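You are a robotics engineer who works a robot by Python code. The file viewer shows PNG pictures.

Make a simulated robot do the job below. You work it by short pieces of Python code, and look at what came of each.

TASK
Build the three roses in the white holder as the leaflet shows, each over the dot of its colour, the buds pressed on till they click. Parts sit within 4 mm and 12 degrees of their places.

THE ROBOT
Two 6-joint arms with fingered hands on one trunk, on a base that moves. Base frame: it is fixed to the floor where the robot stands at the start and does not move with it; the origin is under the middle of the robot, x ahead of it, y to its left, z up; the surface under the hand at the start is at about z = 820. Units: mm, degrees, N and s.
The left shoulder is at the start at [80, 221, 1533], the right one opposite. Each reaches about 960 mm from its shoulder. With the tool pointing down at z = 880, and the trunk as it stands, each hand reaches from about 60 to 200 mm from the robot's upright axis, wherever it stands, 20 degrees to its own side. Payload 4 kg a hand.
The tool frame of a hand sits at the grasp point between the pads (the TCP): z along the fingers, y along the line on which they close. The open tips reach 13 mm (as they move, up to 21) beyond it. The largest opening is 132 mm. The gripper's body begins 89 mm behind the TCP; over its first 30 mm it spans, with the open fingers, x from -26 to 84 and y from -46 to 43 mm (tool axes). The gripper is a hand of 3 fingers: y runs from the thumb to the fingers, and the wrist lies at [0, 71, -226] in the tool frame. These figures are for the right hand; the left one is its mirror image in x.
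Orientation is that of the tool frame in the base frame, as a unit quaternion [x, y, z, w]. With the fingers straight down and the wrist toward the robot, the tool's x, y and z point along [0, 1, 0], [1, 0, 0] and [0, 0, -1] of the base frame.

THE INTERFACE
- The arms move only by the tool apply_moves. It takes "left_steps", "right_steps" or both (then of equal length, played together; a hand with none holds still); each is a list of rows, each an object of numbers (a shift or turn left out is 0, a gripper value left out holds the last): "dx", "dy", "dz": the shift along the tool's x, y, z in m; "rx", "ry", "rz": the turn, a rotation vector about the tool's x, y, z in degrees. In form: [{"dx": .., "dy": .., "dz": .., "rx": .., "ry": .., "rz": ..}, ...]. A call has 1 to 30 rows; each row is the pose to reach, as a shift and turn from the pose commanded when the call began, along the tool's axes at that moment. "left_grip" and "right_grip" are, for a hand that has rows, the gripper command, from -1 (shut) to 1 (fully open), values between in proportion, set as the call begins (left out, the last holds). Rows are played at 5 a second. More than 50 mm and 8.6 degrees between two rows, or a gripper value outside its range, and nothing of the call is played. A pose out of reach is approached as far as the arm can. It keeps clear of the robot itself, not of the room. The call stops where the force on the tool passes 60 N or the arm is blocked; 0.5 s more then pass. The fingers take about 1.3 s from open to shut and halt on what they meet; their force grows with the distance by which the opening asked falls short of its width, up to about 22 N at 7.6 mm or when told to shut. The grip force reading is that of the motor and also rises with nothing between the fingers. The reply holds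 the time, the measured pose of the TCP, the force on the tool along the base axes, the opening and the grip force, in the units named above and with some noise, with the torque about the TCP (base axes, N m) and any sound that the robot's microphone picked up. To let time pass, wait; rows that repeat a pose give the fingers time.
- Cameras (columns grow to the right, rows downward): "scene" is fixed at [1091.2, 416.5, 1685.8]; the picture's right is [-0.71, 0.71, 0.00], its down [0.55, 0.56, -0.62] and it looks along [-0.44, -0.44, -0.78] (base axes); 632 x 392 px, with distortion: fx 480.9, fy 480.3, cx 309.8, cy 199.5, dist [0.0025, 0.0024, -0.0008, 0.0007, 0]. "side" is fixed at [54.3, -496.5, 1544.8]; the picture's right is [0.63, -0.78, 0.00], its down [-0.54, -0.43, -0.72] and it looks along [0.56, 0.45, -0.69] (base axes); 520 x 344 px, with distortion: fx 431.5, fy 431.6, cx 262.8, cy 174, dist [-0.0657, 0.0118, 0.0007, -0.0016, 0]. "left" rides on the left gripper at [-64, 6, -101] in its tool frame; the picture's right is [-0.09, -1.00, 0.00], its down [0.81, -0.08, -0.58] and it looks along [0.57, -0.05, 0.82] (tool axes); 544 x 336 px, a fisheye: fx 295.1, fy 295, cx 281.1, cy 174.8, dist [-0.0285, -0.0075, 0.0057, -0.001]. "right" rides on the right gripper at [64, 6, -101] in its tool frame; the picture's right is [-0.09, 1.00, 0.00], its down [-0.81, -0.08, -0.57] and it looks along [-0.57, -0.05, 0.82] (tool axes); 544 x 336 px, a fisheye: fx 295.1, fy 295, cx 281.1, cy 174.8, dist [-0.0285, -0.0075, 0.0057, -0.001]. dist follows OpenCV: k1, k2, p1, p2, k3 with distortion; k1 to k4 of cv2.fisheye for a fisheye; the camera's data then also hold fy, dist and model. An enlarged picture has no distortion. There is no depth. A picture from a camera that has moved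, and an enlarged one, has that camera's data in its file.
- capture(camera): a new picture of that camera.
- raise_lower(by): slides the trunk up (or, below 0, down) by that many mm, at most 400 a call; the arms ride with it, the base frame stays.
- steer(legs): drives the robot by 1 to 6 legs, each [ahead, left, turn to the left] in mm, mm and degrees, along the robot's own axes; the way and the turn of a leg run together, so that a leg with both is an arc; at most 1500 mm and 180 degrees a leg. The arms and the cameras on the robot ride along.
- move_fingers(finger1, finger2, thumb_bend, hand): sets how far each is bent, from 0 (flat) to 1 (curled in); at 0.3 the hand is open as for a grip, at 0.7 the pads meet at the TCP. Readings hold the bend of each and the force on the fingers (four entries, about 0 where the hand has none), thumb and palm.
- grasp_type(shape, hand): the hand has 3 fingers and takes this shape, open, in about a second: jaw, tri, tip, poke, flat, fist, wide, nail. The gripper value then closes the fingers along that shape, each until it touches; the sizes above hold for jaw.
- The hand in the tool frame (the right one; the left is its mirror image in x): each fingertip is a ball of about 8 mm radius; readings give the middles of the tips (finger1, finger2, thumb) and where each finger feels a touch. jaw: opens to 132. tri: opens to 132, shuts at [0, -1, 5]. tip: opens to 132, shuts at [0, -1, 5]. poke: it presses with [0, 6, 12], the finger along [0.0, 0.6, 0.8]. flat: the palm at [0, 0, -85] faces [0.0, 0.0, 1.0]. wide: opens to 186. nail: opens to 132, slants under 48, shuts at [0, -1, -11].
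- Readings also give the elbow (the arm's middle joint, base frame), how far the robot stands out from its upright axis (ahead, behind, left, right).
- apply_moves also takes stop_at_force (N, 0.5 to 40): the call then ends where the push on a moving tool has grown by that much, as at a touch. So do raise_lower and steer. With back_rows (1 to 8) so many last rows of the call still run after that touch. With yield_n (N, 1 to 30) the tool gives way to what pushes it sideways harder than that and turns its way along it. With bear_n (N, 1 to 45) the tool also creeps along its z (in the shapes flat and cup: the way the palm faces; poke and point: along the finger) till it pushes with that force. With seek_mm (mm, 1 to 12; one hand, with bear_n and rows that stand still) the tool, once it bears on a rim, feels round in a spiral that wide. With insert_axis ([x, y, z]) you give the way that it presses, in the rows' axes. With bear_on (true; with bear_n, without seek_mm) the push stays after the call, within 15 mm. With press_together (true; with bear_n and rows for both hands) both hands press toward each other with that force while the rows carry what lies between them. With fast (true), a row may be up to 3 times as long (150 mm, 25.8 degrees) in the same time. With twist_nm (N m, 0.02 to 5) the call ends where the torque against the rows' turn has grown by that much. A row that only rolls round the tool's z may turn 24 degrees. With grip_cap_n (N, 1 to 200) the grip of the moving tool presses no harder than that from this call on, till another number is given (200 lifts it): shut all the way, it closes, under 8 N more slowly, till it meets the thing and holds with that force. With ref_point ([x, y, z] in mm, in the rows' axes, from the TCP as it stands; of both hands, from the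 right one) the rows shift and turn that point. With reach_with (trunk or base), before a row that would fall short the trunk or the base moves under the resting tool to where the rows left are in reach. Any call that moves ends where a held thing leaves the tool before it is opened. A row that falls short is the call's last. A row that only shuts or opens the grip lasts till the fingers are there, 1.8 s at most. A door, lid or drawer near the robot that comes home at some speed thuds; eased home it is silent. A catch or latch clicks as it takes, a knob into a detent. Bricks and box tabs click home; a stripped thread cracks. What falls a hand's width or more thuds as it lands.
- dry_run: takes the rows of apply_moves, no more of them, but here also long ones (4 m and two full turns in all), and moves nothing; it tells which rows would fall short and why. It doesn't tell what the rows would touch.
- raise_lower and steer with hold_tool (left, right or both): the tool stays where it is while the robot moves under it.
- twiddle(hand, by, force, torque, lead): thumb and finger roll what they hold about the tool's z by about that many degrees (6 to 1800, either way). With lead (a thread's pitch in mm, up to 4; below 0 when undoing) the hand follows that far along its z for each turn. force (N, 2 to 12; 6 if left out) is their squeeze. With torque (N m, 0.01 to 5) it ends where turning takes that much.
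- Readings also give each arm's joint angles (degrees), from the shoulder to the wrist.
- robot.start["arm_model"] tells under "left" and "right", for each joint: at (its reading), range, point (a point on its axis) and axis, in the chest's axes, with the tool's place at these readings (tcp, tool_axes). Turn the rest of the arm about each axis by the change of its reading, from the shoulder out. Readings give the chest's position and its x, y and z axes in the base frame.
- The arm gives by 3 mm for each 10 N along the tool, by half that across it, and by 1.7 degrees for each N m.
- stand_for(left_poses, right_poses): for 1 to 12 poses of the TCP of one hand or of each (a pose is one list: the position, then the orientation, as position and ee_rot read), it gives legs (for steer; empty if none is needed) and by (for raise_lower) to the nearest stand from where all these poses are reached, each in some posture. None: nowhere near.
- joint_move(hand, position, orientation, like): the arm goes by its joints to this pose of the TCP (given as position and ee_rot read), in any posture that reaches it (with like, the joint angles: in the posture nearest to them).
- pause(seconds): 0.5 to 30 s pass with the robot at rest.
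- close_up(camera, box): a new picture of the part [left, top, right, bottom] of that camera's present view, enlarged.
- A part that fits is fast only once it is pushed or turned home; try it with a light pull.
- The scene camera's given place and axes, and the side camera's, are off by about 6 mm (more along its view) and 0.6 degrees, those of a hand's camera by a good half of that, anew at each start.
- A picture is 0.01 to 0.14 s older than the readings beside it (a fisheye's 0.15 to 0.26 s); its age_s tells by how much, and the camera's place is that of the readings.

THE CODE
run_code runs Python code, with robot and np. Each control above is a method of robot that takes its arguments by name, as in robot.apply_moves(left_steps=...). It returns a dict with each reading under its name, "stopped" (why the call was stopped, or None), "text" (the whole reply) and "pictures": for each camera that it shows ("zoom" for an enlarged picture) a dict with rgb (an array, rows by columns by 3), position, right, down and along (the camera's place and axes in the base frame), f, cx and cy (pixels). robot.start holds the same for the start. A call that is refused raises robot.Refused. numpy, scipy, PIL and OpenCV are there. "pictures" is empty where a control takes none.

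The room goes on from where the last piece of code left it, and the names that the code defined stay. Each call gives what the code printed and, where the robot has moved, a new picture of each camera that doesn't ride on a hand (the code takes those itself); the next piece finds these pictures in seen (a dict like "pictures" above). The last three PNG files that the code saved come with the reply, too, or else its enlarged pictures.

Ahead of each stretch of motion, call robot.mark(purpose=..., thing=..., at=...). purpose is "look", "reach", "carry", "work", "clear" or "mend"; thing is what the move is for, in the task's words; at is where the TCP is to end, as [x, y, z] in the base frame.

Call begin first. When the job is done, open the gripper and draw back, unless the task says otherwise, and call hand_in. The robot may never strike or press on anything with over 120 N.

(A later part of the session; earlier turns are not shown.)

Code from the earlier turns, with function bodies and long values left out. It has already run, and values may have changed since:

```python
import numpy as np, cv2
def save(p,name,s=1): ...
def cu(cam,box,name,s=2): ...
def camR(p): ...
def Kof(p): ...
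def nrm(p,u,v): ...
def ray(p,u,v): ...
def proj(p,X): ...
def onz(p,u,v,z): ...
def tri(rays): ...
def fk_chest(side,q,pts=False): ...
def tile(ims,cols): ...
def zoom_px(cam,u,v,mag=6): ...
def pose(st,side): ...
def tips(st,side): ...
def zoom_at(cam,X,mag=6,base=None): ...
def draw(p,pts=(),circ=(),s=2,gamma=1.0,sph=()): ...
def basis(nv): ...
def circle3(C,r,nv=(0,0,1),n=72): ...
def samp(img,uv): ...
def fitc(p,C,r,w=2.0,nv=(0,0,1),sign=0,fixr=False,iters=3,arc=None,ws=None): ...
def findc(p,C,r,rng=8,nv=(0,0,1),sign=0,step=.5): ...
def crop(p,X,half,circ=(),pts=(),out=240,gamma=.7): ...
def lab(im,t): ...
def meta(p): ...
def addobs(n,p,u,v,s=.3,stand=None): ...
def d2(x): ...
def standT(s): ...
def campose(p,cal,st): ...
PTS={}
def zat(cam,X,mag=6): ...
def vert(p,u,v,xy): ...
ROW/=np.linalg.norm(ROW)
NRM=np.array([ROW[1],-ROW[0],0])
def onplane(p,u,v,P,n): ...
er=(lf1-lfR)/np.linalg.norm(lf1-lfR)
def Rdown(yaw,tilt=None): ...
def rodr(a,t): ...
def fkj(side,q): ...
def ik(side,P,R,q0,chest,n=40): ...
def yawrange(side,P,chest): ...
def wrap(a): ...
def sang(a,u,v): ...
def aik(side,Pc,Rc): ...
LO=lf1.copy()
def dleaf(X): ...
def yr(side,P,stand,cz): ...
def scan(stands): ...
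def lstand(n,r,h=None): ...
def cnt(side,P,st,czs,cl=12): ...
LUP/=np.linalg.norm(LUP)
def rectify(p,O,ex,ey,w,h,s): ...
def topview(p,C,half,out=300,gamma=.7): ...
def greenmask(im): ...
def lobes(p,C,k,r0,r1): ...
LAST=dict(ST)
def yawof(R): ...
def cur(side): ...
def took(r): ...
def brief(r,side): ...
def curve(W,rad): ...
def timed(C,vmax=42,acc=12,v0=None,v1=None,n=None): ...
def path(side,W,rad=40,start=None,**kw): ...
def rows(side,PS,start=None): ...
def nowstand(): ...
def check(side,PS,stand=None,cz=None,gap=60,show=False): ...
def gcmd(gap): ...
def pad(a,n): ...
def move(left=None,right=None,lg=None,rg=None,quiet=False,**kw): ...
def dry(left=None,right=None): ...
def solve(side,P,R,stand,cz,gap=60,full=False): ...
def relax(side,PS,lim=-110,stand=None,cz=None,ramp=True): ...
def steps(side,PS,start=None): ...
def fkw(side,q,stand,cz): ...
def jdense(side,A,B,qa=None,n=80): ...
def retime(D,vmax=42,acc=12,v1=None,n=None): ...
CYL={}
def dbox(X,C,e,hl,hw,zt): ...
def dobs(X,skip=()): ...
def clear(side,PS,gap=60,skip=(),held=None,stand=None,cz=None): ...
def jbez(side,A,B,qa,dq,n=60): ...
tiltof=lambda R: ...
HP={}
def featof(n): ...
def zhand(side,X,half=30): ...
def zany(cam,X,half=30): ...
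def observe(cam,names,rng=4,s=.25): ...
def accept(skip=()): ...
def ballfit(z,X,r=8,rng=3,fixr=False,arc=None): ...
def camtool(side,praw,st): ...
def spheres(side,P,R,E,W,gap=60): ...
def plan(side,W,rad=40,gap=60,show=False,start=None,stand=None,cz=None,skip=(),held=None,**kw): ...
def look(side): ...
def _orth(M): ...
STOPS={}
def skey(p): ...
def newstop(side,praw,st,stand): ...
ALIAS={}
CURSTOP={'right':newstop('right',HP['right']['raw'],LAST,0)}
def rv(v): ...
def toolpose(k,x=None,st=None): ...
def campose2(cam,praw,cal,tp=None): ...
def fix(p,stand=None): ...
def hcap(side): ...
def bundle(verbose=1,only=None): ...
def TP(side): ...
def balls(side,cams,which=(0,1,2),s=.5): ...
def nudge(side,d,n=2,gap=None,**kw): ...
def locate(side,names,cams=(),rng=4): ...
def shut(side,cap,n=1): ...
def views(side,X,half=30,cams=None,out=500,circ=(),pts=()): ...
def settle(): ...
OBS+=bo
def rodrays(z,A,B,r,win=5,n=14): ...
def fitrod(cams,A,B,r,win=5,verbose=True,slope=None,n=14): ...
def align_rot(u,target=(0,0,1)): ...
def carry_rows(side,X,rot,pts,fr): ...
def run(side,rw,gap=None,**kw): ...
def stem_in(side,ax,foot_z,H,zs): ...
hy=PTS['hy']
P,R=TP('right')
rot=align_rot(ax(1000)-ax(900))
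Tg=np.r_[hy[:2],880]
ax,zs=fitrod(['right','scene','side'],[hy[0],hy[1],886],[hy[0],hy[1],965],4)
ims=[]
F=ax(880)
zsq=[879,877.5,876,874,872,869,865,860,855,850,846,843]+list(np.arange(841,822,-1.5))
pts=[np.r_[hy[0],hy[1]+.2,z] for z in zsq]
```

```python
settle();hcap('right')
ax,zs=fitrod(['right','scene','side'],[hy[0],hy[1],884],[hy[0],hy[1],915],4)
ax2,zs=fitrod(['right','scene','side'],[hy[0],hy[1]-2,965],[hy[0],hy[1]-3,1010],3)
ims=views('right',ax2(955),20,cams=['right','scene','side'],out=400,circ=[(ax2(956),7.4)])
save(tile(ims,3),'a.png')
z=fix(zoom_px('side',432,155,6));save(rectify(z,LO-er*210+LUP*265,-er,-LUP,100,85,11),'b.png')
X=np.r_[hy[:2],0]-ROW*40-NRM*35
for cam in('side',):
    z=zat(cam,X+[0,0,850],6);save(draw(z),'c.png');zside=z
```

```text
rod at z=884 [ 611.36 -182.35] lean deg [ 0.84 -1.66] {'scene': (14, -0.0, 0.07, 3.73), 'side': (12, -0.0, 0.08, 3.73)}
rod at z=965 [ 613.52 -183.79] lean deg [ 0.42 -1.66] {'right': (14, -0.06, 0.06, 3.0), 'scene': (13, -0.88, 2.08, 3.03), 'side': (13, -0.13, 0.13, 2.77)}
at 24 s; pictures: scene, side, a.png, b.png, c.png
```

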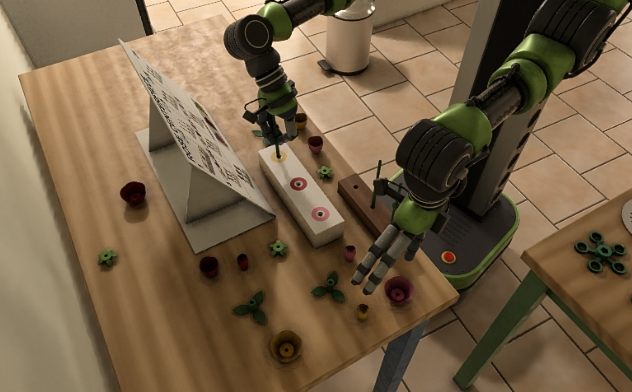

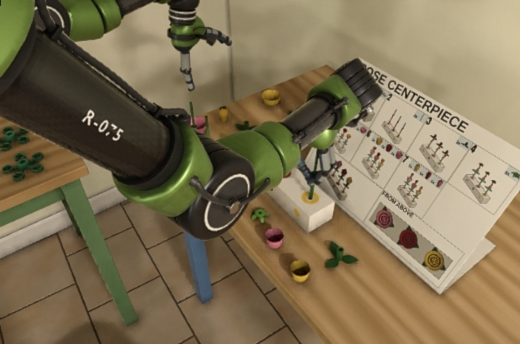

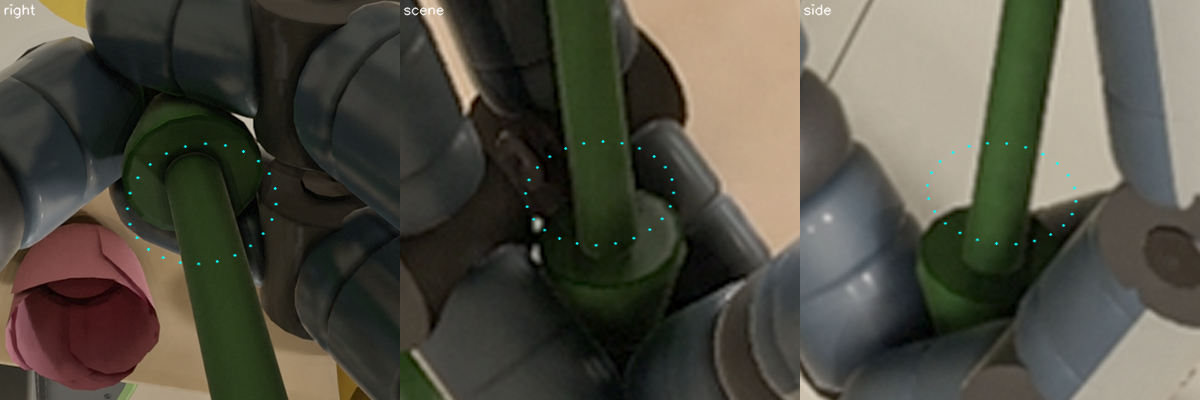

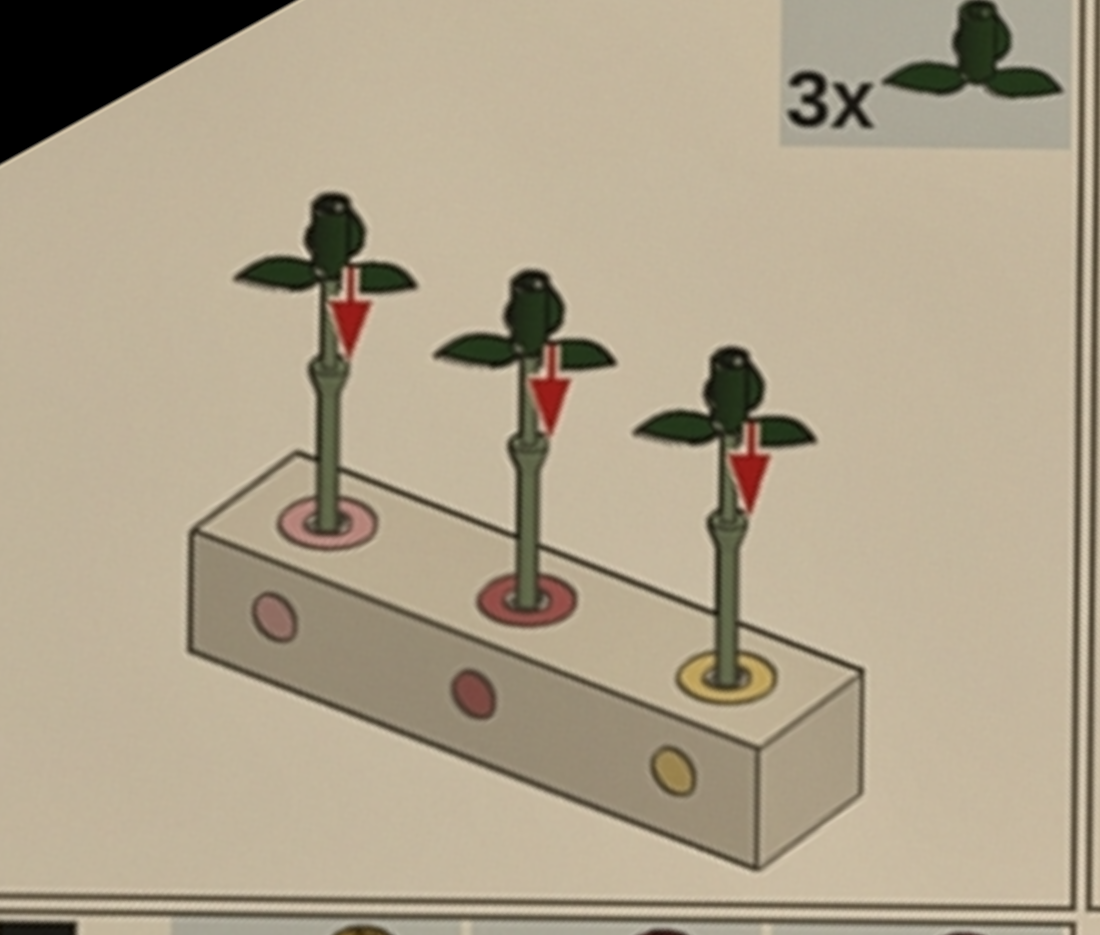

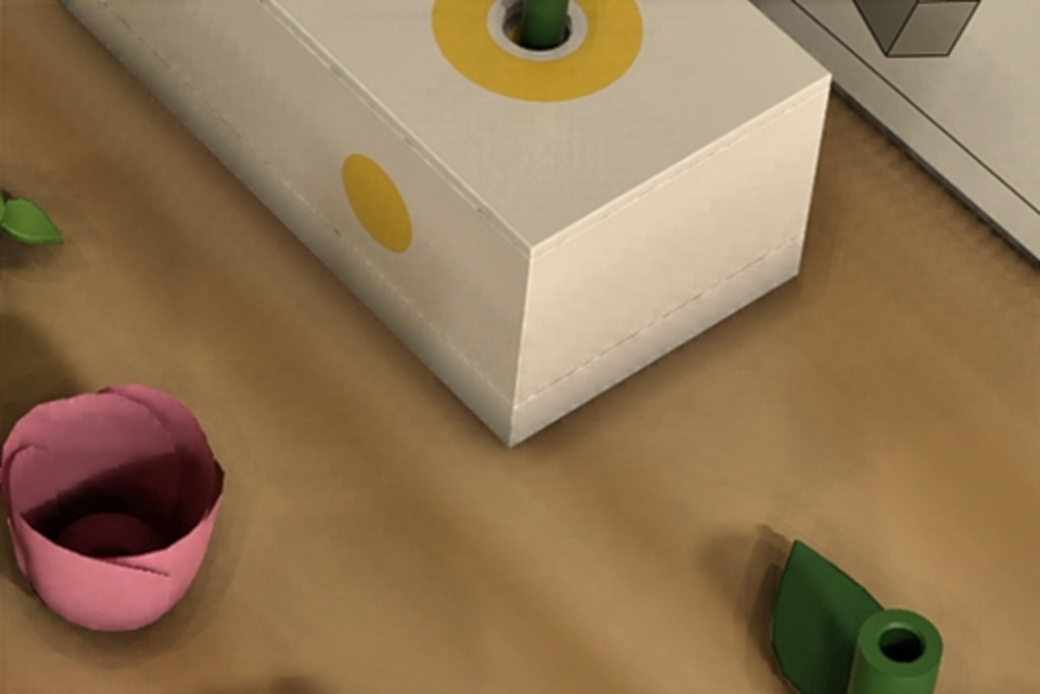

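```python
CYL.pop('s1');CYL['ry']=(*PTS['hy'][:2],7,1016)
p=cur('right')[0];LA=PTS['leafA']
PR=plan('right',[(p[0],p[1]-2,1052,-85),(LA[0]+10,LA[1]+10,1010,-80),(LA[0],LA[1]+2,900,-58)],rad=[25,60,0],gap=36,skip=('ry',))
PR=[cur('right')]+PR
print([(P.round(),round(tiltof(R),1)) for P,R in PR[:9]])
PL=plan('left',[(600,150,1055,85),(576,124,1040,110)],rad=60,gap=80,show=True)
dry(left=PL,right=PR)
```

```text
right rows 13 joint margin -0@7 leaflet 92@12 max dq 10 end q [  14.   25.    0.   57.   28. -111.   47.]
   clear [('leafA', (39, 12)), ('holder', (53, 0)), ('leafA_', (54, 12)), ('inY', (61, 12))] steps 40 5.5
[(array([ 611., -176.,  937.]), np.float64(3.0)), (array([ 611., -176.,  944.]), np.float64(2.9)), (array([ 611., -176.,  962.]), np.float64(2.8)), (array([ 611., -177.,  991.]), np.float64(2.5)), (array([ 611., -177., 1029.]), np.float64(2.2)), (array([ 599., -203., 1042.]), np.float64(1.8)), (array([ 584., -238., 1029.]), np.float64(1.5)), (array([ 570., -269., 1010.]), np.float64(1.1)), (array([ 561., -288.,  980.]), np.float64(0.8))]
[ 726.  220. 1003.] 1 [  -0.   38.    0.   55.    0. -104.    2.] 11 289
[ 721.  217. 1005.] 5 [  -1.   37.    0.   56.    1. -106.    6.] 9 285
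[ 712.  212. 1009.] 11 [  -1.   37.    0.   57.    3. -108.   13.] 7 279
[ 701.  206. 1014.] 18 [  -2.   36.    0.   59.    6. -111.   22.] 4 273
[ 690.  200. 1018.] 26 [  -3.   36.    0.   61.    9. -113.   31.] 2 270
[ 678.  193. 1023.] 33 [  -3.   35.    0.   63.   13. -114.   40.] 1 267
[ 667.  187. 1027.] 41 [  -3.   34.    0.   65.   17. -115.   49.] 0 267
[ 656.  181. 1032.] 48 [  -3.   33.    0.   68.   21. -115.   58.] 0 269
[ 644.  175. 1037.] 56 [  -3.   32.    0.   70.   24. -115.   67.] 0 273
[ 633.  168. 1041.] 63 [  -3.   31.    0.   74.   28. -114.   76.] 1 279
[ 622.  162. 1046.] 71 [  -3.   29.    0.   77.   31. -112.   84.] 3 285
[ 611.  156. 1050.] 78 [  -3.   27.    0.   81.   34. -110.   92.] 5 284
[ 601.  149. 1052.] 86 [  -3.   25.    0.   85.   35. -107.  100.] 8 281
[ 593.  142. 1050.] 93 [  -3.   22.    0.   88.   36. -103.  106.] 12 277
[ 587.  136. 1047.] 99 [ -3.  20.   0.  90.  37. -99. 112.] 16 273
[ 582.  131. 1044.] 103 [ -3.  19.   0.  92.  37. -96. 115.] 19 270
[ 579.  127. 1042.] 107 [ -3.  17.   0.  93.  36. -94. 118.] 21 268
[ 577.  125. 1041.] 109 [ -3.  16.   0.  94.  36. -92. 120.] 23 266
[ 576.  124. 1040.] 110 [ -4.  16.   0.  94.  36. -92. 121.] 23 266
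left rows 19 joint margin -0@7 leaflet 266@18 max dq 9 end q [ -4.  16.   0.  94.  36. -92. 121.]
   clear [('s3', (29, 10)), ('s2', (35, 18)), ('outP', (116, 0)), ('budY', (120, 0))] steps 14 7.7
dry: every row is in reach
left fingertips at the last pose, as now bent (base frame): [[561.0, 198.0, 1036.0], [538.0, 189.0, 1036.0], [600.0, 53.0, 1037.0]]
right fingertips at the last pose, as now bent (base frame): [[568.0, -293.0, 896.0], [547.0, -306.0, 896.0], [552.0, -290.0, 897.0]]
at 24 s; pictures: scene, side
```

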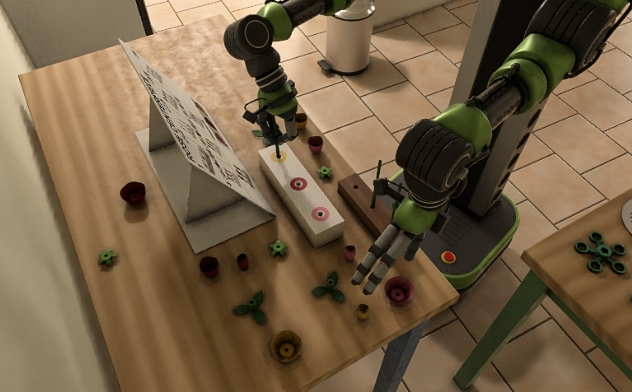

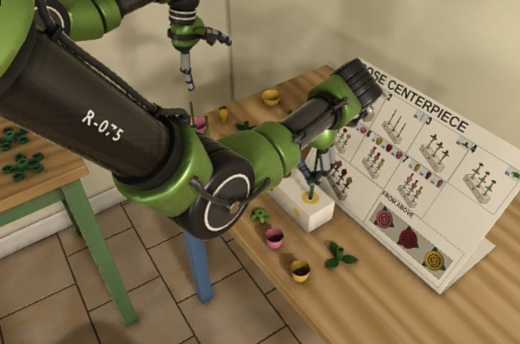

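```python
PR=plan('right',[(p[0],p[1]-2,1062,-88),(LA[0]+14,LA[1]+22,1020,-92),(LA[0],LA[1]+2,895,-58)],rad=[20,60,0],gap=36,skip=('ry',),vmax=36)
PR=[cur('right')]*2+PR
print([(P.round()) for P,R in PR[2:10]])
PL=plan('left',[(640,178,1040,82),(576,124,1042,110)],rad=90,gap=60)
dry(left=PL,right=PR)
robot.mark(purpose='reach',thing='second stem (left hand), while the right hand clears the first',at=[576,124,1042])
r=move(left=PL,right=PR,lg=28,rg=36);settle()
hcap('left');hcap('right')
save(draw(HP['left'],pts=[PTS[n] for n in('s3','s2','hp','hr','leafB','calB','outP','col2','col3')],gamma=.75),'a.png')
save(draw(HP['right'],pts=[PTS[n] for n in('leafA','hy','calA')],gamma=.75),'b.png')
```

```text
right rows 15 joint margin 3@10 leaflet 89@14 max dq 9 end q [  14.   26.    0.   56.   28. -110.   46.]
   clear [('leafA', (35, 14)), ('leafA_', (48, 14)), ('holder', (54, 0)), ('inY', (58, 14))] steps 35 6.4
[array([ 611., -176.,  944.]), array([ 611., -176.,  964.]), array([ 611., -177.,  994.]), array([ 611., -177., 1029.]), array([ 606., -189., 1057.]), array([ 592., -219., 1044.]), array([ 579., -248., 1030.]), array([ 568., -272., 1007.])]
left rows 19 joint margin 3@6 leaflet 268@5 max dq 9 end q [ -4.  16.   0.  95.  36. -92. 121.]
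   clear [('s3', (33, 14)), ('s2', (38, 18)), ('outP', (120, 0)), ('budY', (121, 0))] steps 18 7.7
dry: every row is in reach
left fingertips at the last pose, as now bent (base frame): [[561.0, 198.0, 1038.0], [538.0, 189.0, 1038.0], [600.0, 53.0, 1039.0]]
right fingertips at the last pose, as now bent (base frame): [[568.0, -293.0, 891.0], [547.0, -306.0, 891.0], [552.0, -290.0, 892.0]]
left t 29.5 stop: None | p [ 574.5  123.8 1042.6] yaw 109.8 tilt 0.11 F [-0.3, -0.6, 0.2] gap 28.2 grip 0.1 ff [0.0, 0.1, 0.1, 0.0, 0.0, 0.0] q [-3.6, 15.4, 0.0, 95.8, 36.3, -92.1, 121.1] cz 1533.1
   > left joints allow a turn about the tool's z of: [40.0, -50.0]
   > right joints allow a turn about the tool's z of: [120.0, -20.0]
right t 29.5 stop: None | p [ 552.4 -293.4  894.7] yaw -58.0 tilt 0.26 F [-0.9, -0.3, -0.3] gap 36.8 grip 0.0 ff [0.0, 0.1, 0.0, 0.0, 0.1, 0.0] q [14.6, 24.9, 0.0, 56.8, 28.3, -110.5, 46.5] cz 1533.1
   > left joints allow a turn about the tool's z of: [40.0, -50.0]
   > right joints allow a turn about the tool's z of: [120.0, -20.0]
at 30 s; pictures: scene, side, a.png, b.png
```

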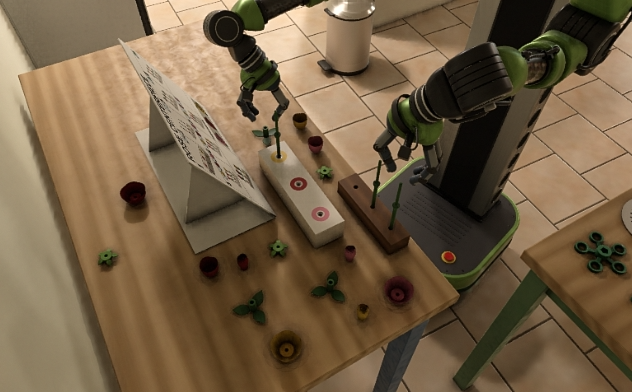

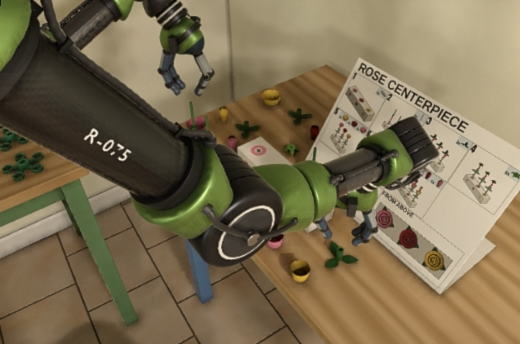

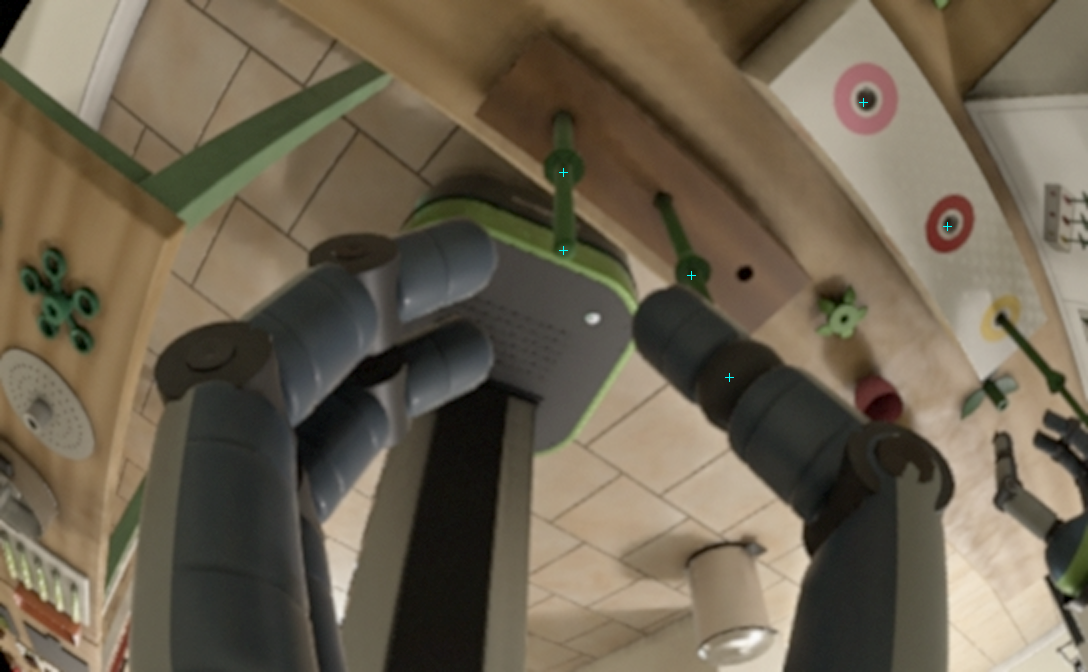

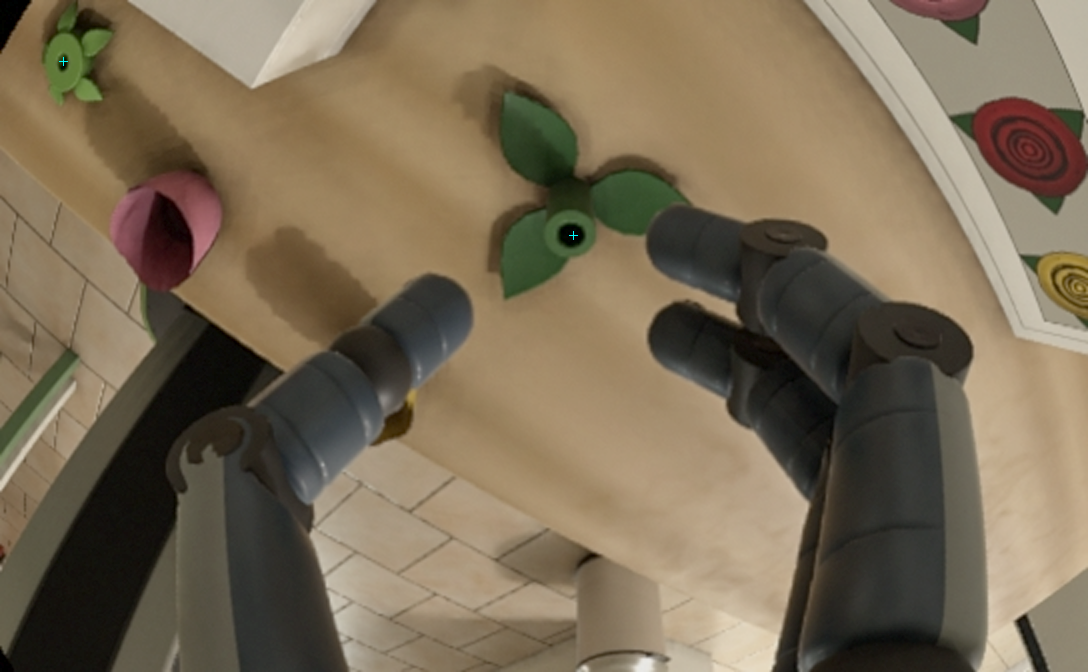

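```python
ims=observe('left',['hp','hr','calA','col3'],rng=6);accept()
z=zhand('left',PTS['s3'],10);C=findc(z,PTS['s3'],3,4);C,r,e=fitc(z,C,3,.6,ws=[.6,.4]);print('s3',C-PTS['s3'],r,e);ims.append(crop(z,C,8,circ=[(C,r)],out=200));addobs('s3',z['raw'],*proj(z,C),.3)
ims+=observe('scene',['col3','col2']);accept()
ims+=observe('right',['leafA','calA']);accept()
bo,im2=balls('left',['left','scene','side']);bo2,im3=balls('right',['right','side'])
save(tile(ims+im2+im3,6),'a.png')
```

```text
hp left offset [ 2.33 -1.53  0.  ] r 19.15 e 0.03
hr left offset [ 1.9  -2.44  0.  ] r 19.06 e 0.05
calA left offset [ 1.07 -1.55  0.  ] r 3.55 e 0.04
col3 left offset [1.05 0.01 0.  ] r 7.52 e 0.03
s3 [ 0.21 -0.58  0.  ] 3.0769722207722654 0.020825880235281778
col3 scene offset [0.34 0.18 0.  ] r 7.43 e 0.07
col2 scene offset [0.23 0.14 0.  ] r 7.42 e 0.06
leafA right offset [-0.53  0.05  0.  ] r 3.95 e 0.07
calA right offset [-0.52  0.17  0.  ] r 3.44 e 0.09
left 0 off [-0.71  1.12  0.2 ] e 0.05
left 1 off [ 0.01  0.51 -0.08] e 0.08
left 2 off [-0.59  1.21  0.72] e 0.08
scene 0 off [-0.45  1.64  0.58] e 0.11
scene 1 off [-0.35  0.92  0.42] e 0.10
scene 2 off [-0.54  2.42  0.94] e 0.09
side 0 off [ 0.57  1.1  -0.14] e 0.10
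side 1 off [ 0.08  0.51 -0.32] e 0.09
side 2 off [ 0.67  1.95 -0.56] e 0.10
right 0 off [ 0.23 -0.11  0.13] e 0.05
right 1 off [-0.24  0.61 -0.27] e 0.04
right 2 off [0.26 0.44 0.3 ] e 0.08
side 0 off [ 0.85  0.39 -0.77] e 0.09
side 1 off [ 0.97  1.04 -0.94] e 0.09
side 2 off [ 0.41  0.93 -0.42] e 0.13
at 30 s; pictures: a.png
```

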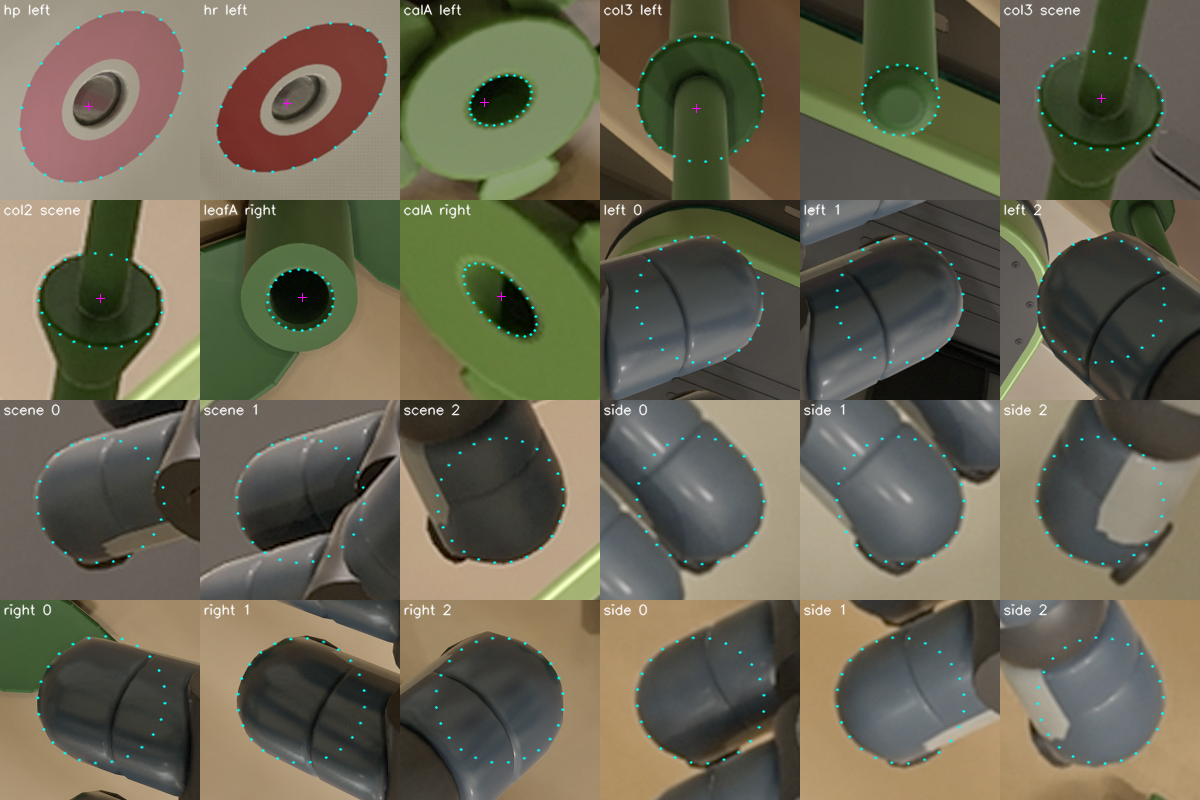

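```python
OBS+=bo+bo2;bundle(1)
for n in('hy','hr','hp','col2','col3','leafA'): print(n,PTS[n])
ax,zs=fitrod(['left','scene','side'],[*PTS['hy'][:2],890],[*PTS['hy'][:2],930],4);axy,zs=fitrod(['left','scene','side'],ax(960),ax(1008),3);print(axy(1014)-PTS['hy'])
def tplan(side,W,**kw): return plan(side,W,start=TP(side),**kw)
def tmove(side,PS,gap=None,**kw): return run(side,rows(side,PS,start=TP(side)),gap,**kw)
P,R=TP('left');print(P,yawof(R),tiltof(R))
G=PTS['col3']-Rdown(110)@[0,3.3,2.6]
PL=tplan('left',[(*G[:2],1000,110),(*G,110)],rad=30,gap=28,skip=('s3',),vmax=30,v1=5)
robot.mark(purpose='reach',thing='second stem',at=list(G))
tmove('left',PL);settle()
ims=locate('left',['hp','hr','col3'],['scene'])
P,R=TP('left');print('err',P-G,'collar in tool',R.T@(PTS['col3']-P));save(tile(ims,6),'a.png')
```

```text
scene [-0.3  -0.13  0.18 -7.74 -2.16 -3.74] +- [0.09 0.09 0.07 1.56 1.55 1.56]
side [-0.1   0.03 -0.08  1.82 -3.19 -0.22] +- [0.09 0.09 0.07 1.59 1.4  1.34]
left [-0.05 -0.1  -0.13  0.35 -1.11  2.83] +- [0.14 0.14 0.12 0.45 0.42 0.83]
right [-0.31 -0.48  0.1   0.69  1.4   1.06] +- [0.11 0.09 0.08 0.29 0.32 0.43]
  resid ball1 right [1.35 0.07]
chi2 82.0 dof 186
hy [ 610.96 -181.09  875.97]
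hr [636.11 -89.5  875.98]
hp [661.33   2.03 875.96]
col2 [559.47  61.15 940.33]
col3 [575.42 124.24 940.31]
leafA [ 552.78 -296.23  850.61]
rod at z=890 [ 610.75 -180.54] lean deg [0.06 0.43] {'left': (14, 0.0, 0.02, 3.84), 'scene': (14, -0.0, 0.08, 3.75), 'side': (10, -0.53, 2.74, 4.11)}
rod at z=960 [ 610.17 -181.01] lean deg [1.9  2.08] {'scene': (14, -0.03, 0.26, 2.84), 'side': (9, -0.38, 1.16, 2.83)}
[  1.     2.04 138.03]
[ 575.1   124.41 1042.68] 109.83825954007078 0.09449761287614022
left rows 8 joint margin 24@0 leaflet 234@7 max dq 3 end q [ -4.  14.   0.  80.  37. -79. 112.]
   clear [('s2', (19, 7)), ('rack', (68, 7)), ('holder', (87, 7)), ('budP', (99, 7))] steps 22 0.1
left t 32.0 stop: None | p [576.3 120.8 942.5] yaw 109.8 tilt 0.11 F [0.9, 0.2, 0.3] gap 28.2 grip 0.1 ff [0.1, 0.0, 0.0, 0.0, 0.0, 0.0] q [-4.0, 13.9, 0.0, 81.1, 36.9, -78.9, 111.8] cz 1533.1
   > left joints allow a turn about the tool's z of: [70.0, -50.0]
hp left offset [ 0.78 -0.79  0.  ] r 19.00 e 0.04
hr left offset [ 0.57 -1.21  0.  ] r 18.97 e 0.04
col3 left offset [-0.16 -0.41  0.  ] r 7.53 e 0.04
scene 0 off [0.01 0.39 0.03] e 0.10
scene 1 off [-0.01 -0.38 -0.03] e 0.14
scene 2 off [-0.19  1.18  0.34] e 0.10
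true [576.17 120.96 942.35] yaw 109.76 tilt 0.06 x [ 0.02  0.04 -0.05 -0.35  0.21 -0.57]
err [-0.38 -0.17 -0.56] collar in tool [-0.41  3.33  2.04]
at 32 s; pictures: scene, side, a.png
```

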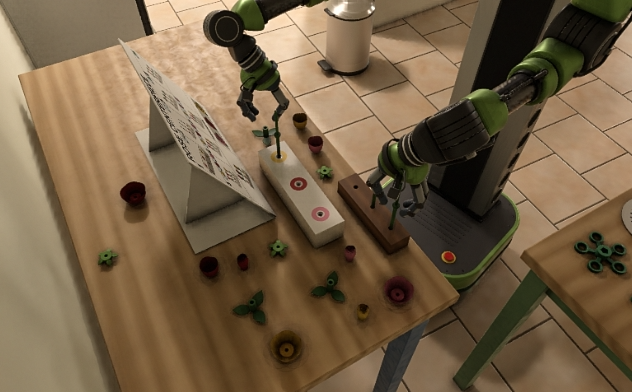

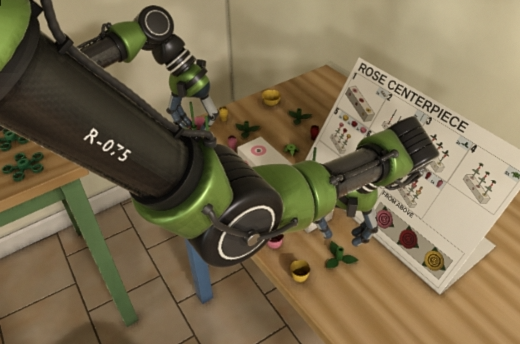

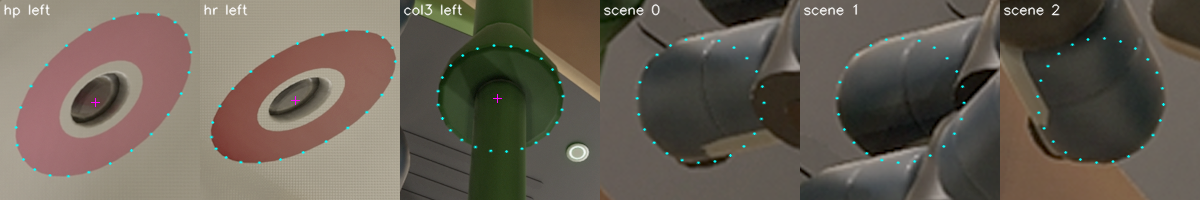

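```python
r=shut('left',6)
assert 3.5<r['left_finger_gap']<9
p=TP('left')[0];G=PTS['hp'][:2]-3.5*Rdown(105)[:2,1]
PL=tplan('left',[(p[0],p[1],1018,110),(*G,1004,105)],rad=28,gap=6,skip=('s3',),acc=7,v1=5,held=[([0,3.5,113],4)])
robot.mark(purpose='carry',thing='second stem',at=[*G,949])
r=tmove('left',PL);settle();CYL.pop('s3')
ims=locate('left',['hp','hr','calA','col2'])
H=PTS['hp'];ax,zs=fitrod(['left','scene','side'],[H[0],H[1],894],[H[0],H[1],975],4,win=8)
print('foot-hole',ax(887)-H)
for c in('left','scene','side'):
    z=zany(c,ax(884),20);ims.append(crop(z,ax(884),16,out=300,circ=[(ax(888),4),(H,6)]))
save(tile(ims,4),'a.png')
```

```text
left t 34.0 stop: None | p [576.3 120.8 942.4] yaw 109.8 tilt 0.11 F [-0.2, 0.6, 0.5] gap 6.6 grip 5.7 ff [2.4, 2.7, 0.1, 0.0, 5.3, 0.0] q [-4.0, 13.8, 0.0, 81.1, 36.9, -78.8, 111.7] cz 1533.1
   > left_mean force: [0.16, 0.04, 0.24]
   > left_touch: [[-5.8, 7.5, 3.9], [6.0, 7.3, 4.3], [0.2, -3.8, 3.1]]
   > right_mean force: [-0.17, 0.1, -0.01]
   > left joints allow a turn about the tool's z of: [70.0, -50.0]
[[-12.0, 9.6, 5.0], [11.9, 10.8, 4.5], [0.2, -10.9, 2.8]]
left rows 12 joint margin 28@4 leaflet 138@11 max dq 6 end q [-15.  34.   0.  60.  35. -75. 117.]
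   clear [('rack', (-4, 0)), ('holder', (10, 10)), ('s2', (18, 1)), ('budP', (59, 6))] steps 32 1.0
left t 36.8 stop: None | p [ 664.1   -0.5 1005.3] yaw 105.5 tilt 0.36 F [-0.1, -0.2, 0.1] gap 6.6 grip 5.9 ff [2.7, 3.0, 0.1, 0.0, 5.1, 0.0] q [-15.3, 33.1, 0.0, 62.2, 34.6, -75.0, 117.6] cz 1533.3
   > left_touch: [[-6.2, 6.6, 4.0], [5.9, 6.7, 4.4], [-1.4, -4.1, 2.8]]
   > left joints allow a turn about the tool's z of: [60.0, -40.0]
hp left offset [ 0.89 -0.44  0.  ] r 18.93 e 0.03
hr left offset [ 0.99 -0.65  0.  ] r 18.88 e 0.03
calA left offset [-2.62  3.2   0.  ] r 3.13 e 0.19
col2 left offset [ 3.43 -4.    0.  ] r 7.58 e 0.17
  resid calA left [ 4.44 -1.41]
  resid col2 left [-3.35  0.38]
true [ 663.5    -0.47 1006.21] yaw 105.66 tilt 0.41 x [ 0.06 -0.08  0.15 -0.64  0.65  1.  ]
rod at z=894 [664.43   4.18] lean deg [-1.16 -1.06] {'left': (5, 0.01, 0.05, 4.02), 'scene': (11, 0.02, 0.07, 3.77), 'side': (14, 0.05, 0.19, 3.7)}
foot-hole [ 3.24  2.29 11.04]
at 37 s; pictures: scene, side, a.png
```

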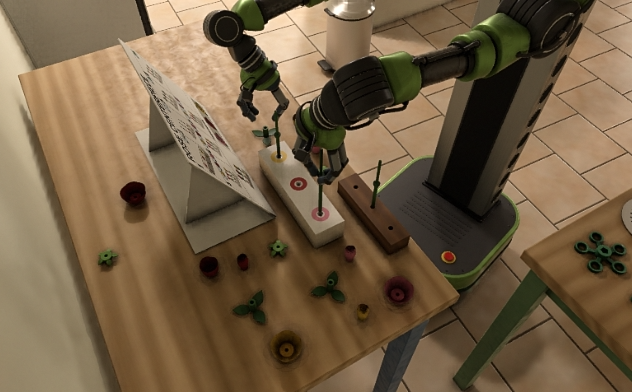

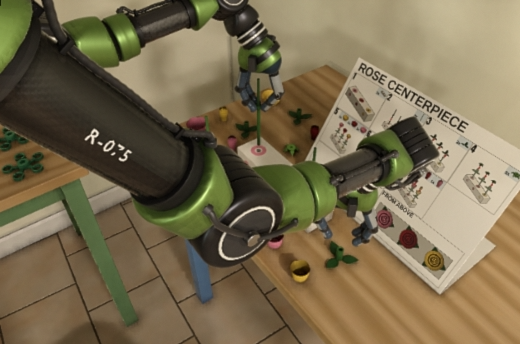

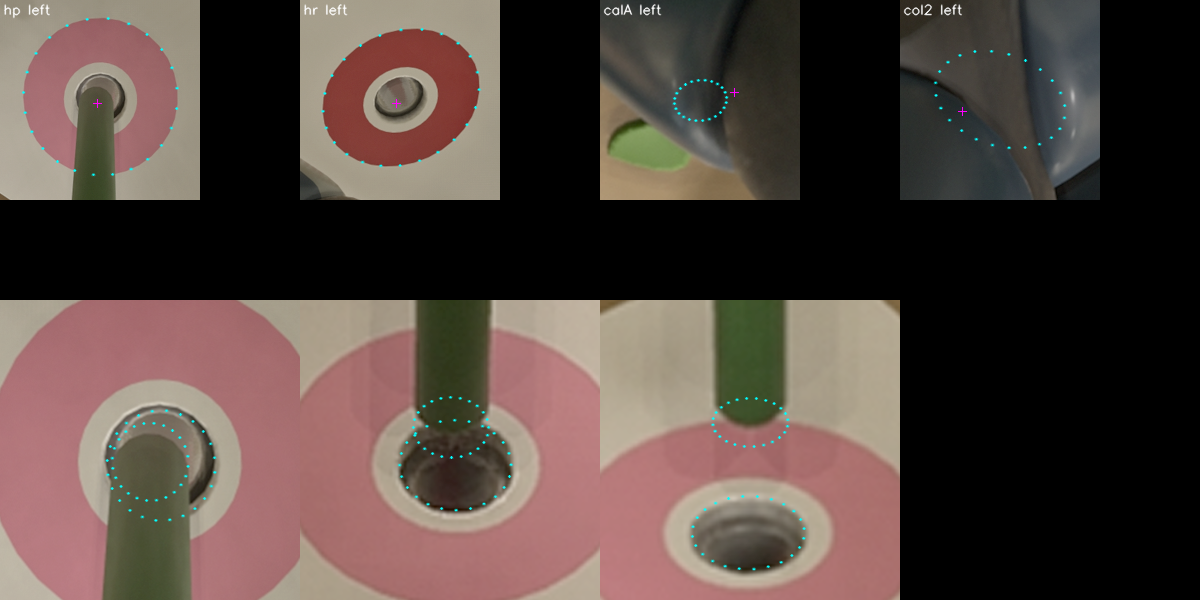

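```python
OBS[:]=[o for o in OBS if not(o['p']['cam']=='left' and o['n'] in('calA','col2') and ALIAS[skey(o['p'])]==CURSTOP['left'])]
def locate(side,names,cams=(),rng=3,which=(0,1,2)):
    hcap(side);ims=[]
    for n in names:
        r0,sg=featof(n);X=PTS[n]
        if n.startswith(('leaf','cal')): r0,sg=3.6,1
        z=zany(side,X,r0+12)
        if z is None: continue
        C=findc(z,X,r0,rng,sign=sg);C,r,e=fitc(z,C,r0,1.2,sign=sg);ok=e<.1 and np.linalg.norm(C-X)<rng+.3 and abs(r-r0)<.5
        print('  ',n,(C-X)[:2],'r %.2f e %.2f'%(r,e),'' if ok else 'REJECTED');ims.append(lab(crop(z,C,max(12,r*1.3),circ=[(C,r)],out=200),n+('' if ok else ' X')))
        if ok: addobs(n,z['raw'],*proj(z,C),.2)
    if cams: bo,im2=balls(side,cams,which);OBS.extend(bo);ims+=im2
    bundle(0,only=[CURSTOP[side]]);P,R=TP(side);print('true',P,'yaw %.2f tilt %.2f'%(yawof(R),tiltof(R)),'x',STOPS[CURSTOP[side]]['x']);return ims
bundle(0,only=[CURSTOP['left']]);print(TP('left')[0])
ax,zs=fitrod(['left','scene','side'],ax(896),ax(975),4,win=3);print('foot-hole',ax(890)-H)
F=ax(890.5);Tg=np.r_[H[:2],881]
robot.mark(purpose='carry',thing='second stem',at=[*G,949])
r=run('left',carry_rows('left',F,np.zeros(3),[F+(Tg-F)*np.array([a,a,b]) for a,b in((.5,.3),(.9,.7),(1,1))],[0]*3));settle()
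ims=locate('left',['hp','hr'])
ax,zs=fitrod(['left','scene','side'],[H[0],H[1],887],[H[0]-1,H[1]-1,965],4,win=4);print('foot-hole',ax(881)-H)
for c in('left','scene','side'):
    z=zany(c,ax(880),20);ims.append(crop(z,ax(880),14,out=300,circ=[(ax(882),4),(H,6)]))
save(tile(ims,5),'a.png')
```

```text
[ 663.39   -0.72 1005.18]
rod at z=896 [663.94   3.82] lean deg [-0.95 -0.9 ] {'left': (4, 0.07, 0.08, 3.92), 'scene': (11, 0.13, 0.05, 3.77), 'side': (13, 0.17, 0.15, 3.72)}
foot-hole [ 2.71  1.89 14.04]
left t 38.3 stop: None | p [660.4  -1.7 997.2] yaw 105.5 tilt 0.32 F [0.1, 0.2, -0.1] gap 6.6 grip 6.4 ff [2.7, 3.0, 0.0, 0.1, 5.1, 0.0] q [-15.6, 32.7, 0.0, 61.3, 34.7, -73.7, 117.1] cz 1533.3
   > left_touch: [[-5.3, 7.1, 4.3], [6.5, 7.3, 3.8], [-1.0, -3.8, 2.7]]
   > left joints allow a turn about the tool's z of: [60.0, -40.0]
   hp [-0.35  0.28] r 19.14 e 0.02 
   hr [-0.44 -0.76] r 19.08 e 0.03 
true [660.07  -2.76 996.57] yaw 105.50 tilt 0.34 x [ 0.04 -0.02 -0.03  0.05 -0.14 -0.9 ]
rod at z=887 [661.    1.9] lean deg [-1.03 -0.98] {'left': (4, 0.03, 0.02, 3.85), 'scene': (10, 0.07, 0.06, 3.75), 'side': (14, 0.11, 0.21, 3.71)}
foot-hole [-0.22 -0.02  5.04]
at 39 s; pictures: scene, side, a.png
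```

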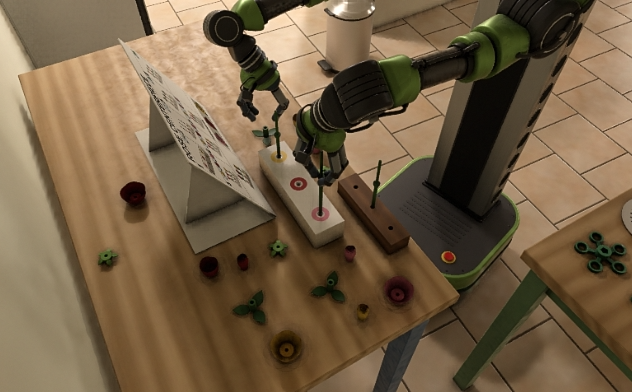

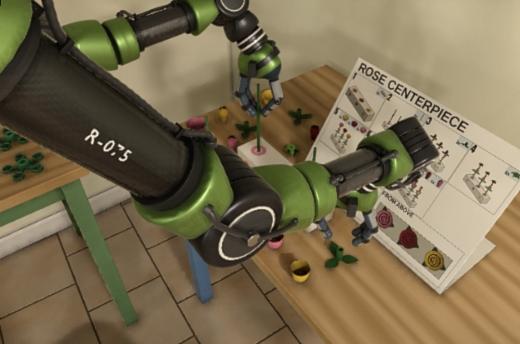

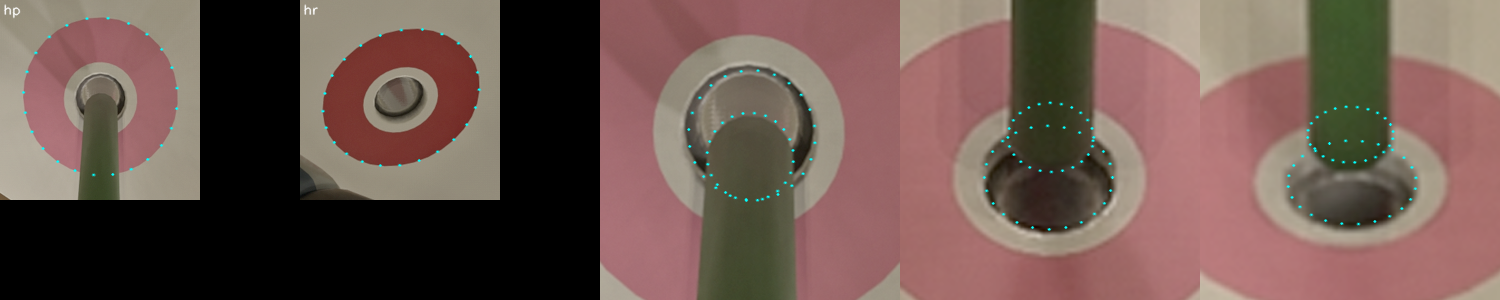

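```python
Cc=np.r_[PTS['hy'][:2],948];rs=[];ims=[]
for c in('scene','left'):
    z=zany(c,Cc,20);C=findc(z,Cc,7.4,4);C,r_,e=fitc(z,C,7.4,1.2);rs.append(ray(z,*proj(z,C)));ims.append(crop(z,C,14,circ=[(C,r_)]))
print('first collar',tri(rs))
def seat_stem(side,ax,H,zend=947.3):
    P,R=TP(side);top=ax(P[2]-2);foot=ax(P[2]-116);e0=H-foot;e1=H-top;drop=P[2]-2-zend+.8
    ds=np.r_[2,4.5,7.5,11,15,np.arange(20,drop-5,5),drop-4,drop-2,drop];pts=[]
    for d in ds:
        f=np.clip((d-12)/(drop-17),0,1);e=e0*(1-f)+e1*f;pts.append(P+[e[0],e[1],-d])
    return run(side,carry_rows(side,P,np.zeros(3),pts,[0]*len(pts)),stop_at_force=2.5)
r=seat_stem('left',ax,H);hcap('left')
save(tile(views('left',np.r_[H[:2],915],60,cams=['scene','side'],out=480)+ims,3),'a.png')
```

```text
first collar (array([ 612.98, -177.74,  950.87]), [0.17, 0.17])
left t 41.9 stop: None | p [662.1  -1.2 949.1] yaw 105.5 tilt 0.32 F [-0.3, 0.6, 0.2] gap 6.7 grip 6.4 ff [2.8, 3.2, 0.0, 0.1, 5.2, 0.1] q [-15.4, 34.4, 0.0, 50.3, 36.8, -66.3, 111.1] cz 1533.3
   > left_touch: [[-7.3, 7.1, 4.7], [5.6, 6.7, 4.5], [-1.7, -4.5, 3.3]]
   > left joints allow a turn about the tool's z of: [30.0, -40.0]
at 42 s; pictures: scene, side, a.png
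```

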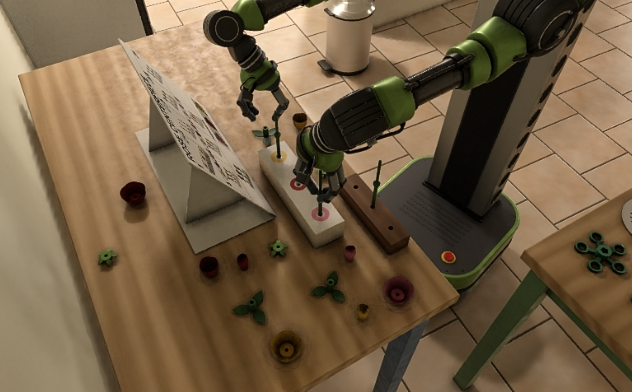

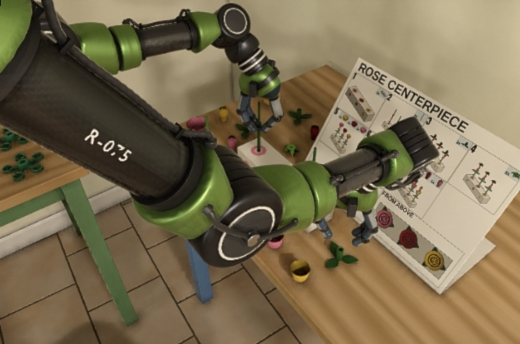

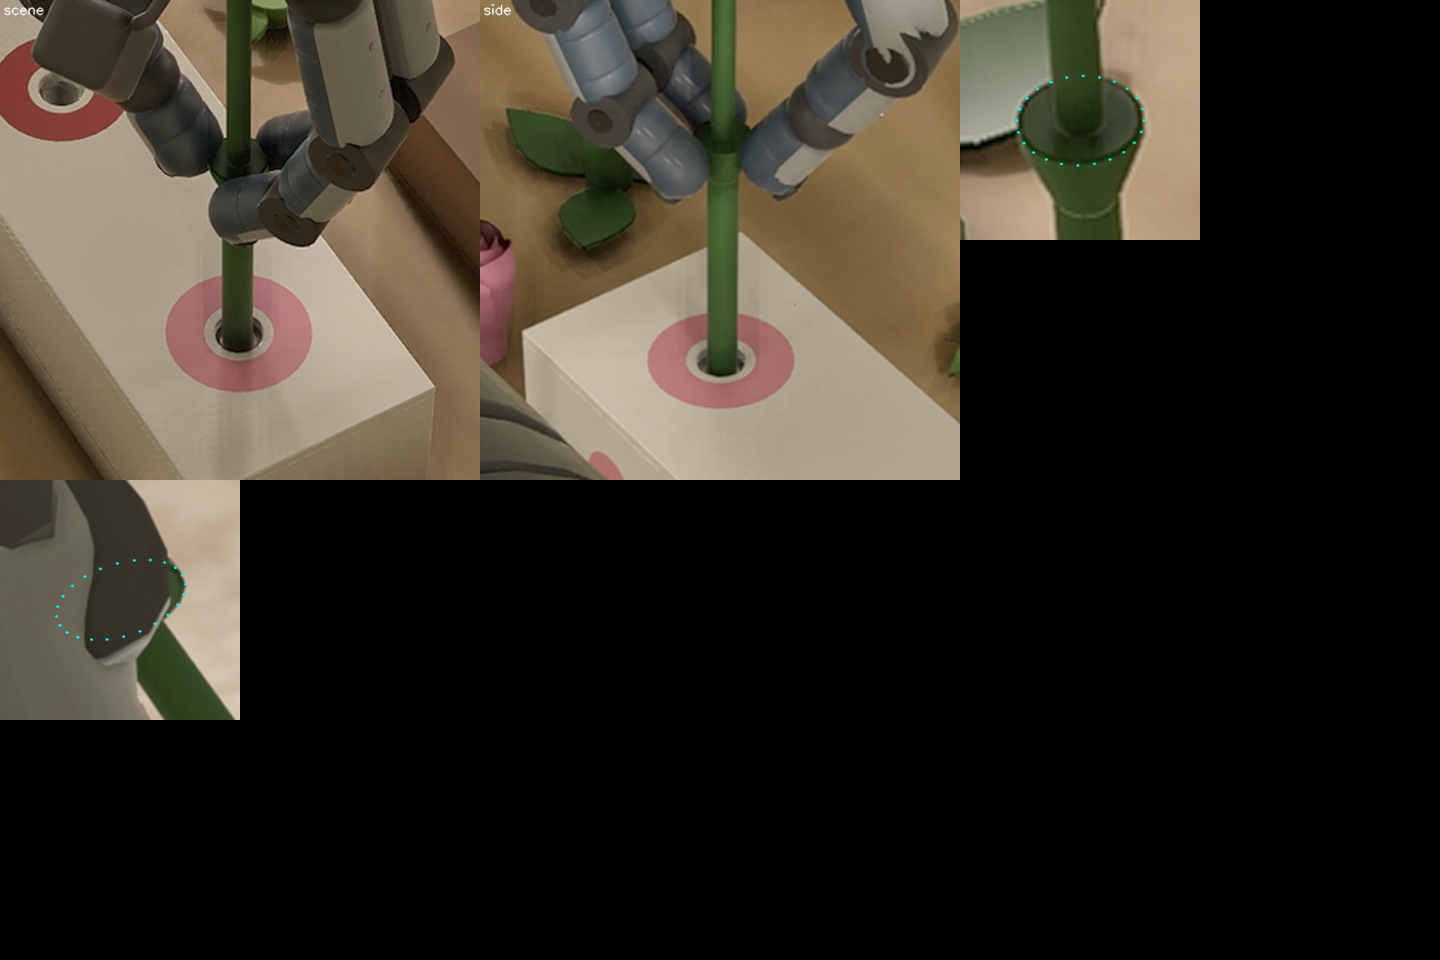

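```python
CYL['rp']=(*PTS['hp'][:2],7,1016)
p=TP('left')[0];G=PTS['col2']-Rdown(108)@[0,3.3,2.4]
PL=tplan('left',[(p[0],p[1],1058,105.5),(G[0],G[1],1050,108),(*G,108)],rad=[22,22,0],gap=30,skip=('rp','s2'),vmax=36,v1=5)
print([P.round() for P,R in PL])
robot.mark(purpose='reach',thing='third stem',at=list(G))
r=tmove('left',[TP('left')]+PL,gap=30);settle()
ims=locate('left',['hp','hr','col2'],['scene'])
P,R=TP('left');print('err',P-G,'collar in tool',R.T@(PTS['col2']-P));save(tile(ims,6),'a.png')
```

```text
left rows 14 joint margin 26@6 leaflet 112@0 max dq 10 end q [-12.  14.   0.  81.  35. -76. 117.]
   clear [('holder', (66, 0)), ('rack', (68, 13)), ('budP', (102, 0)), ('leaflet', (112, 0))] steps 35 0.7
[array([663.,  -2., 957.]), array([663.,  -2., 975.]), array([ 663.,   -2., 1005.]), array([ 663.,   -2., 1040.]), array([ 641.,   11., 1056.]), array([ 611.,   29., 1054.]), array([ 581.,   46., 1052.]), array([ 561.,   58., 1035.]), array([ 560.,   58., 1008.]), array([560.,  58., 986.]), array([560.,  58., 968.]), array([560.,  58., 955.]), array([560.,  58., 947.]), array([560.,  58., 943.])]
left t 46.1 stop: None | p [561.   60.1 940.6] yaw 107.6 tilt 0.41 F [0.0, -0.1, 0.3] gap 30.2 grip 0.2 ff [0.0, 0.0, 0.0, 0.1, 0.1, 0.0] q [-11.4, 13.1, 0.0, 81.7, 35.7, -75.8, 116.1] cz 1533.0
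   > left joints allow a turn about the tool's z of: [70.0, -40.0]
   hr [ 1.53 -2.17] r 18.99 e 0.05 
   col2 [ 0.   -1.31] r 7.59 e 0.04 
scene 0 off [0.12 0.79 0.06] e 0.10
scene 1 off [0.07 0.62 0.06] e 0.10
scene 2 off [0.31 1.62 0.16] e 0.12
true [560.31  59.53 940.6 ] yaw 107.61 tilt 0.40 x [ 0.05  0.08 -0.11 -0.83  0.86 -0.95]
err [-0.18  1.52 -2.13] collar in tool [0.31 1.8  0.27]
at 47 s; pictures: scene, side, a.png
```

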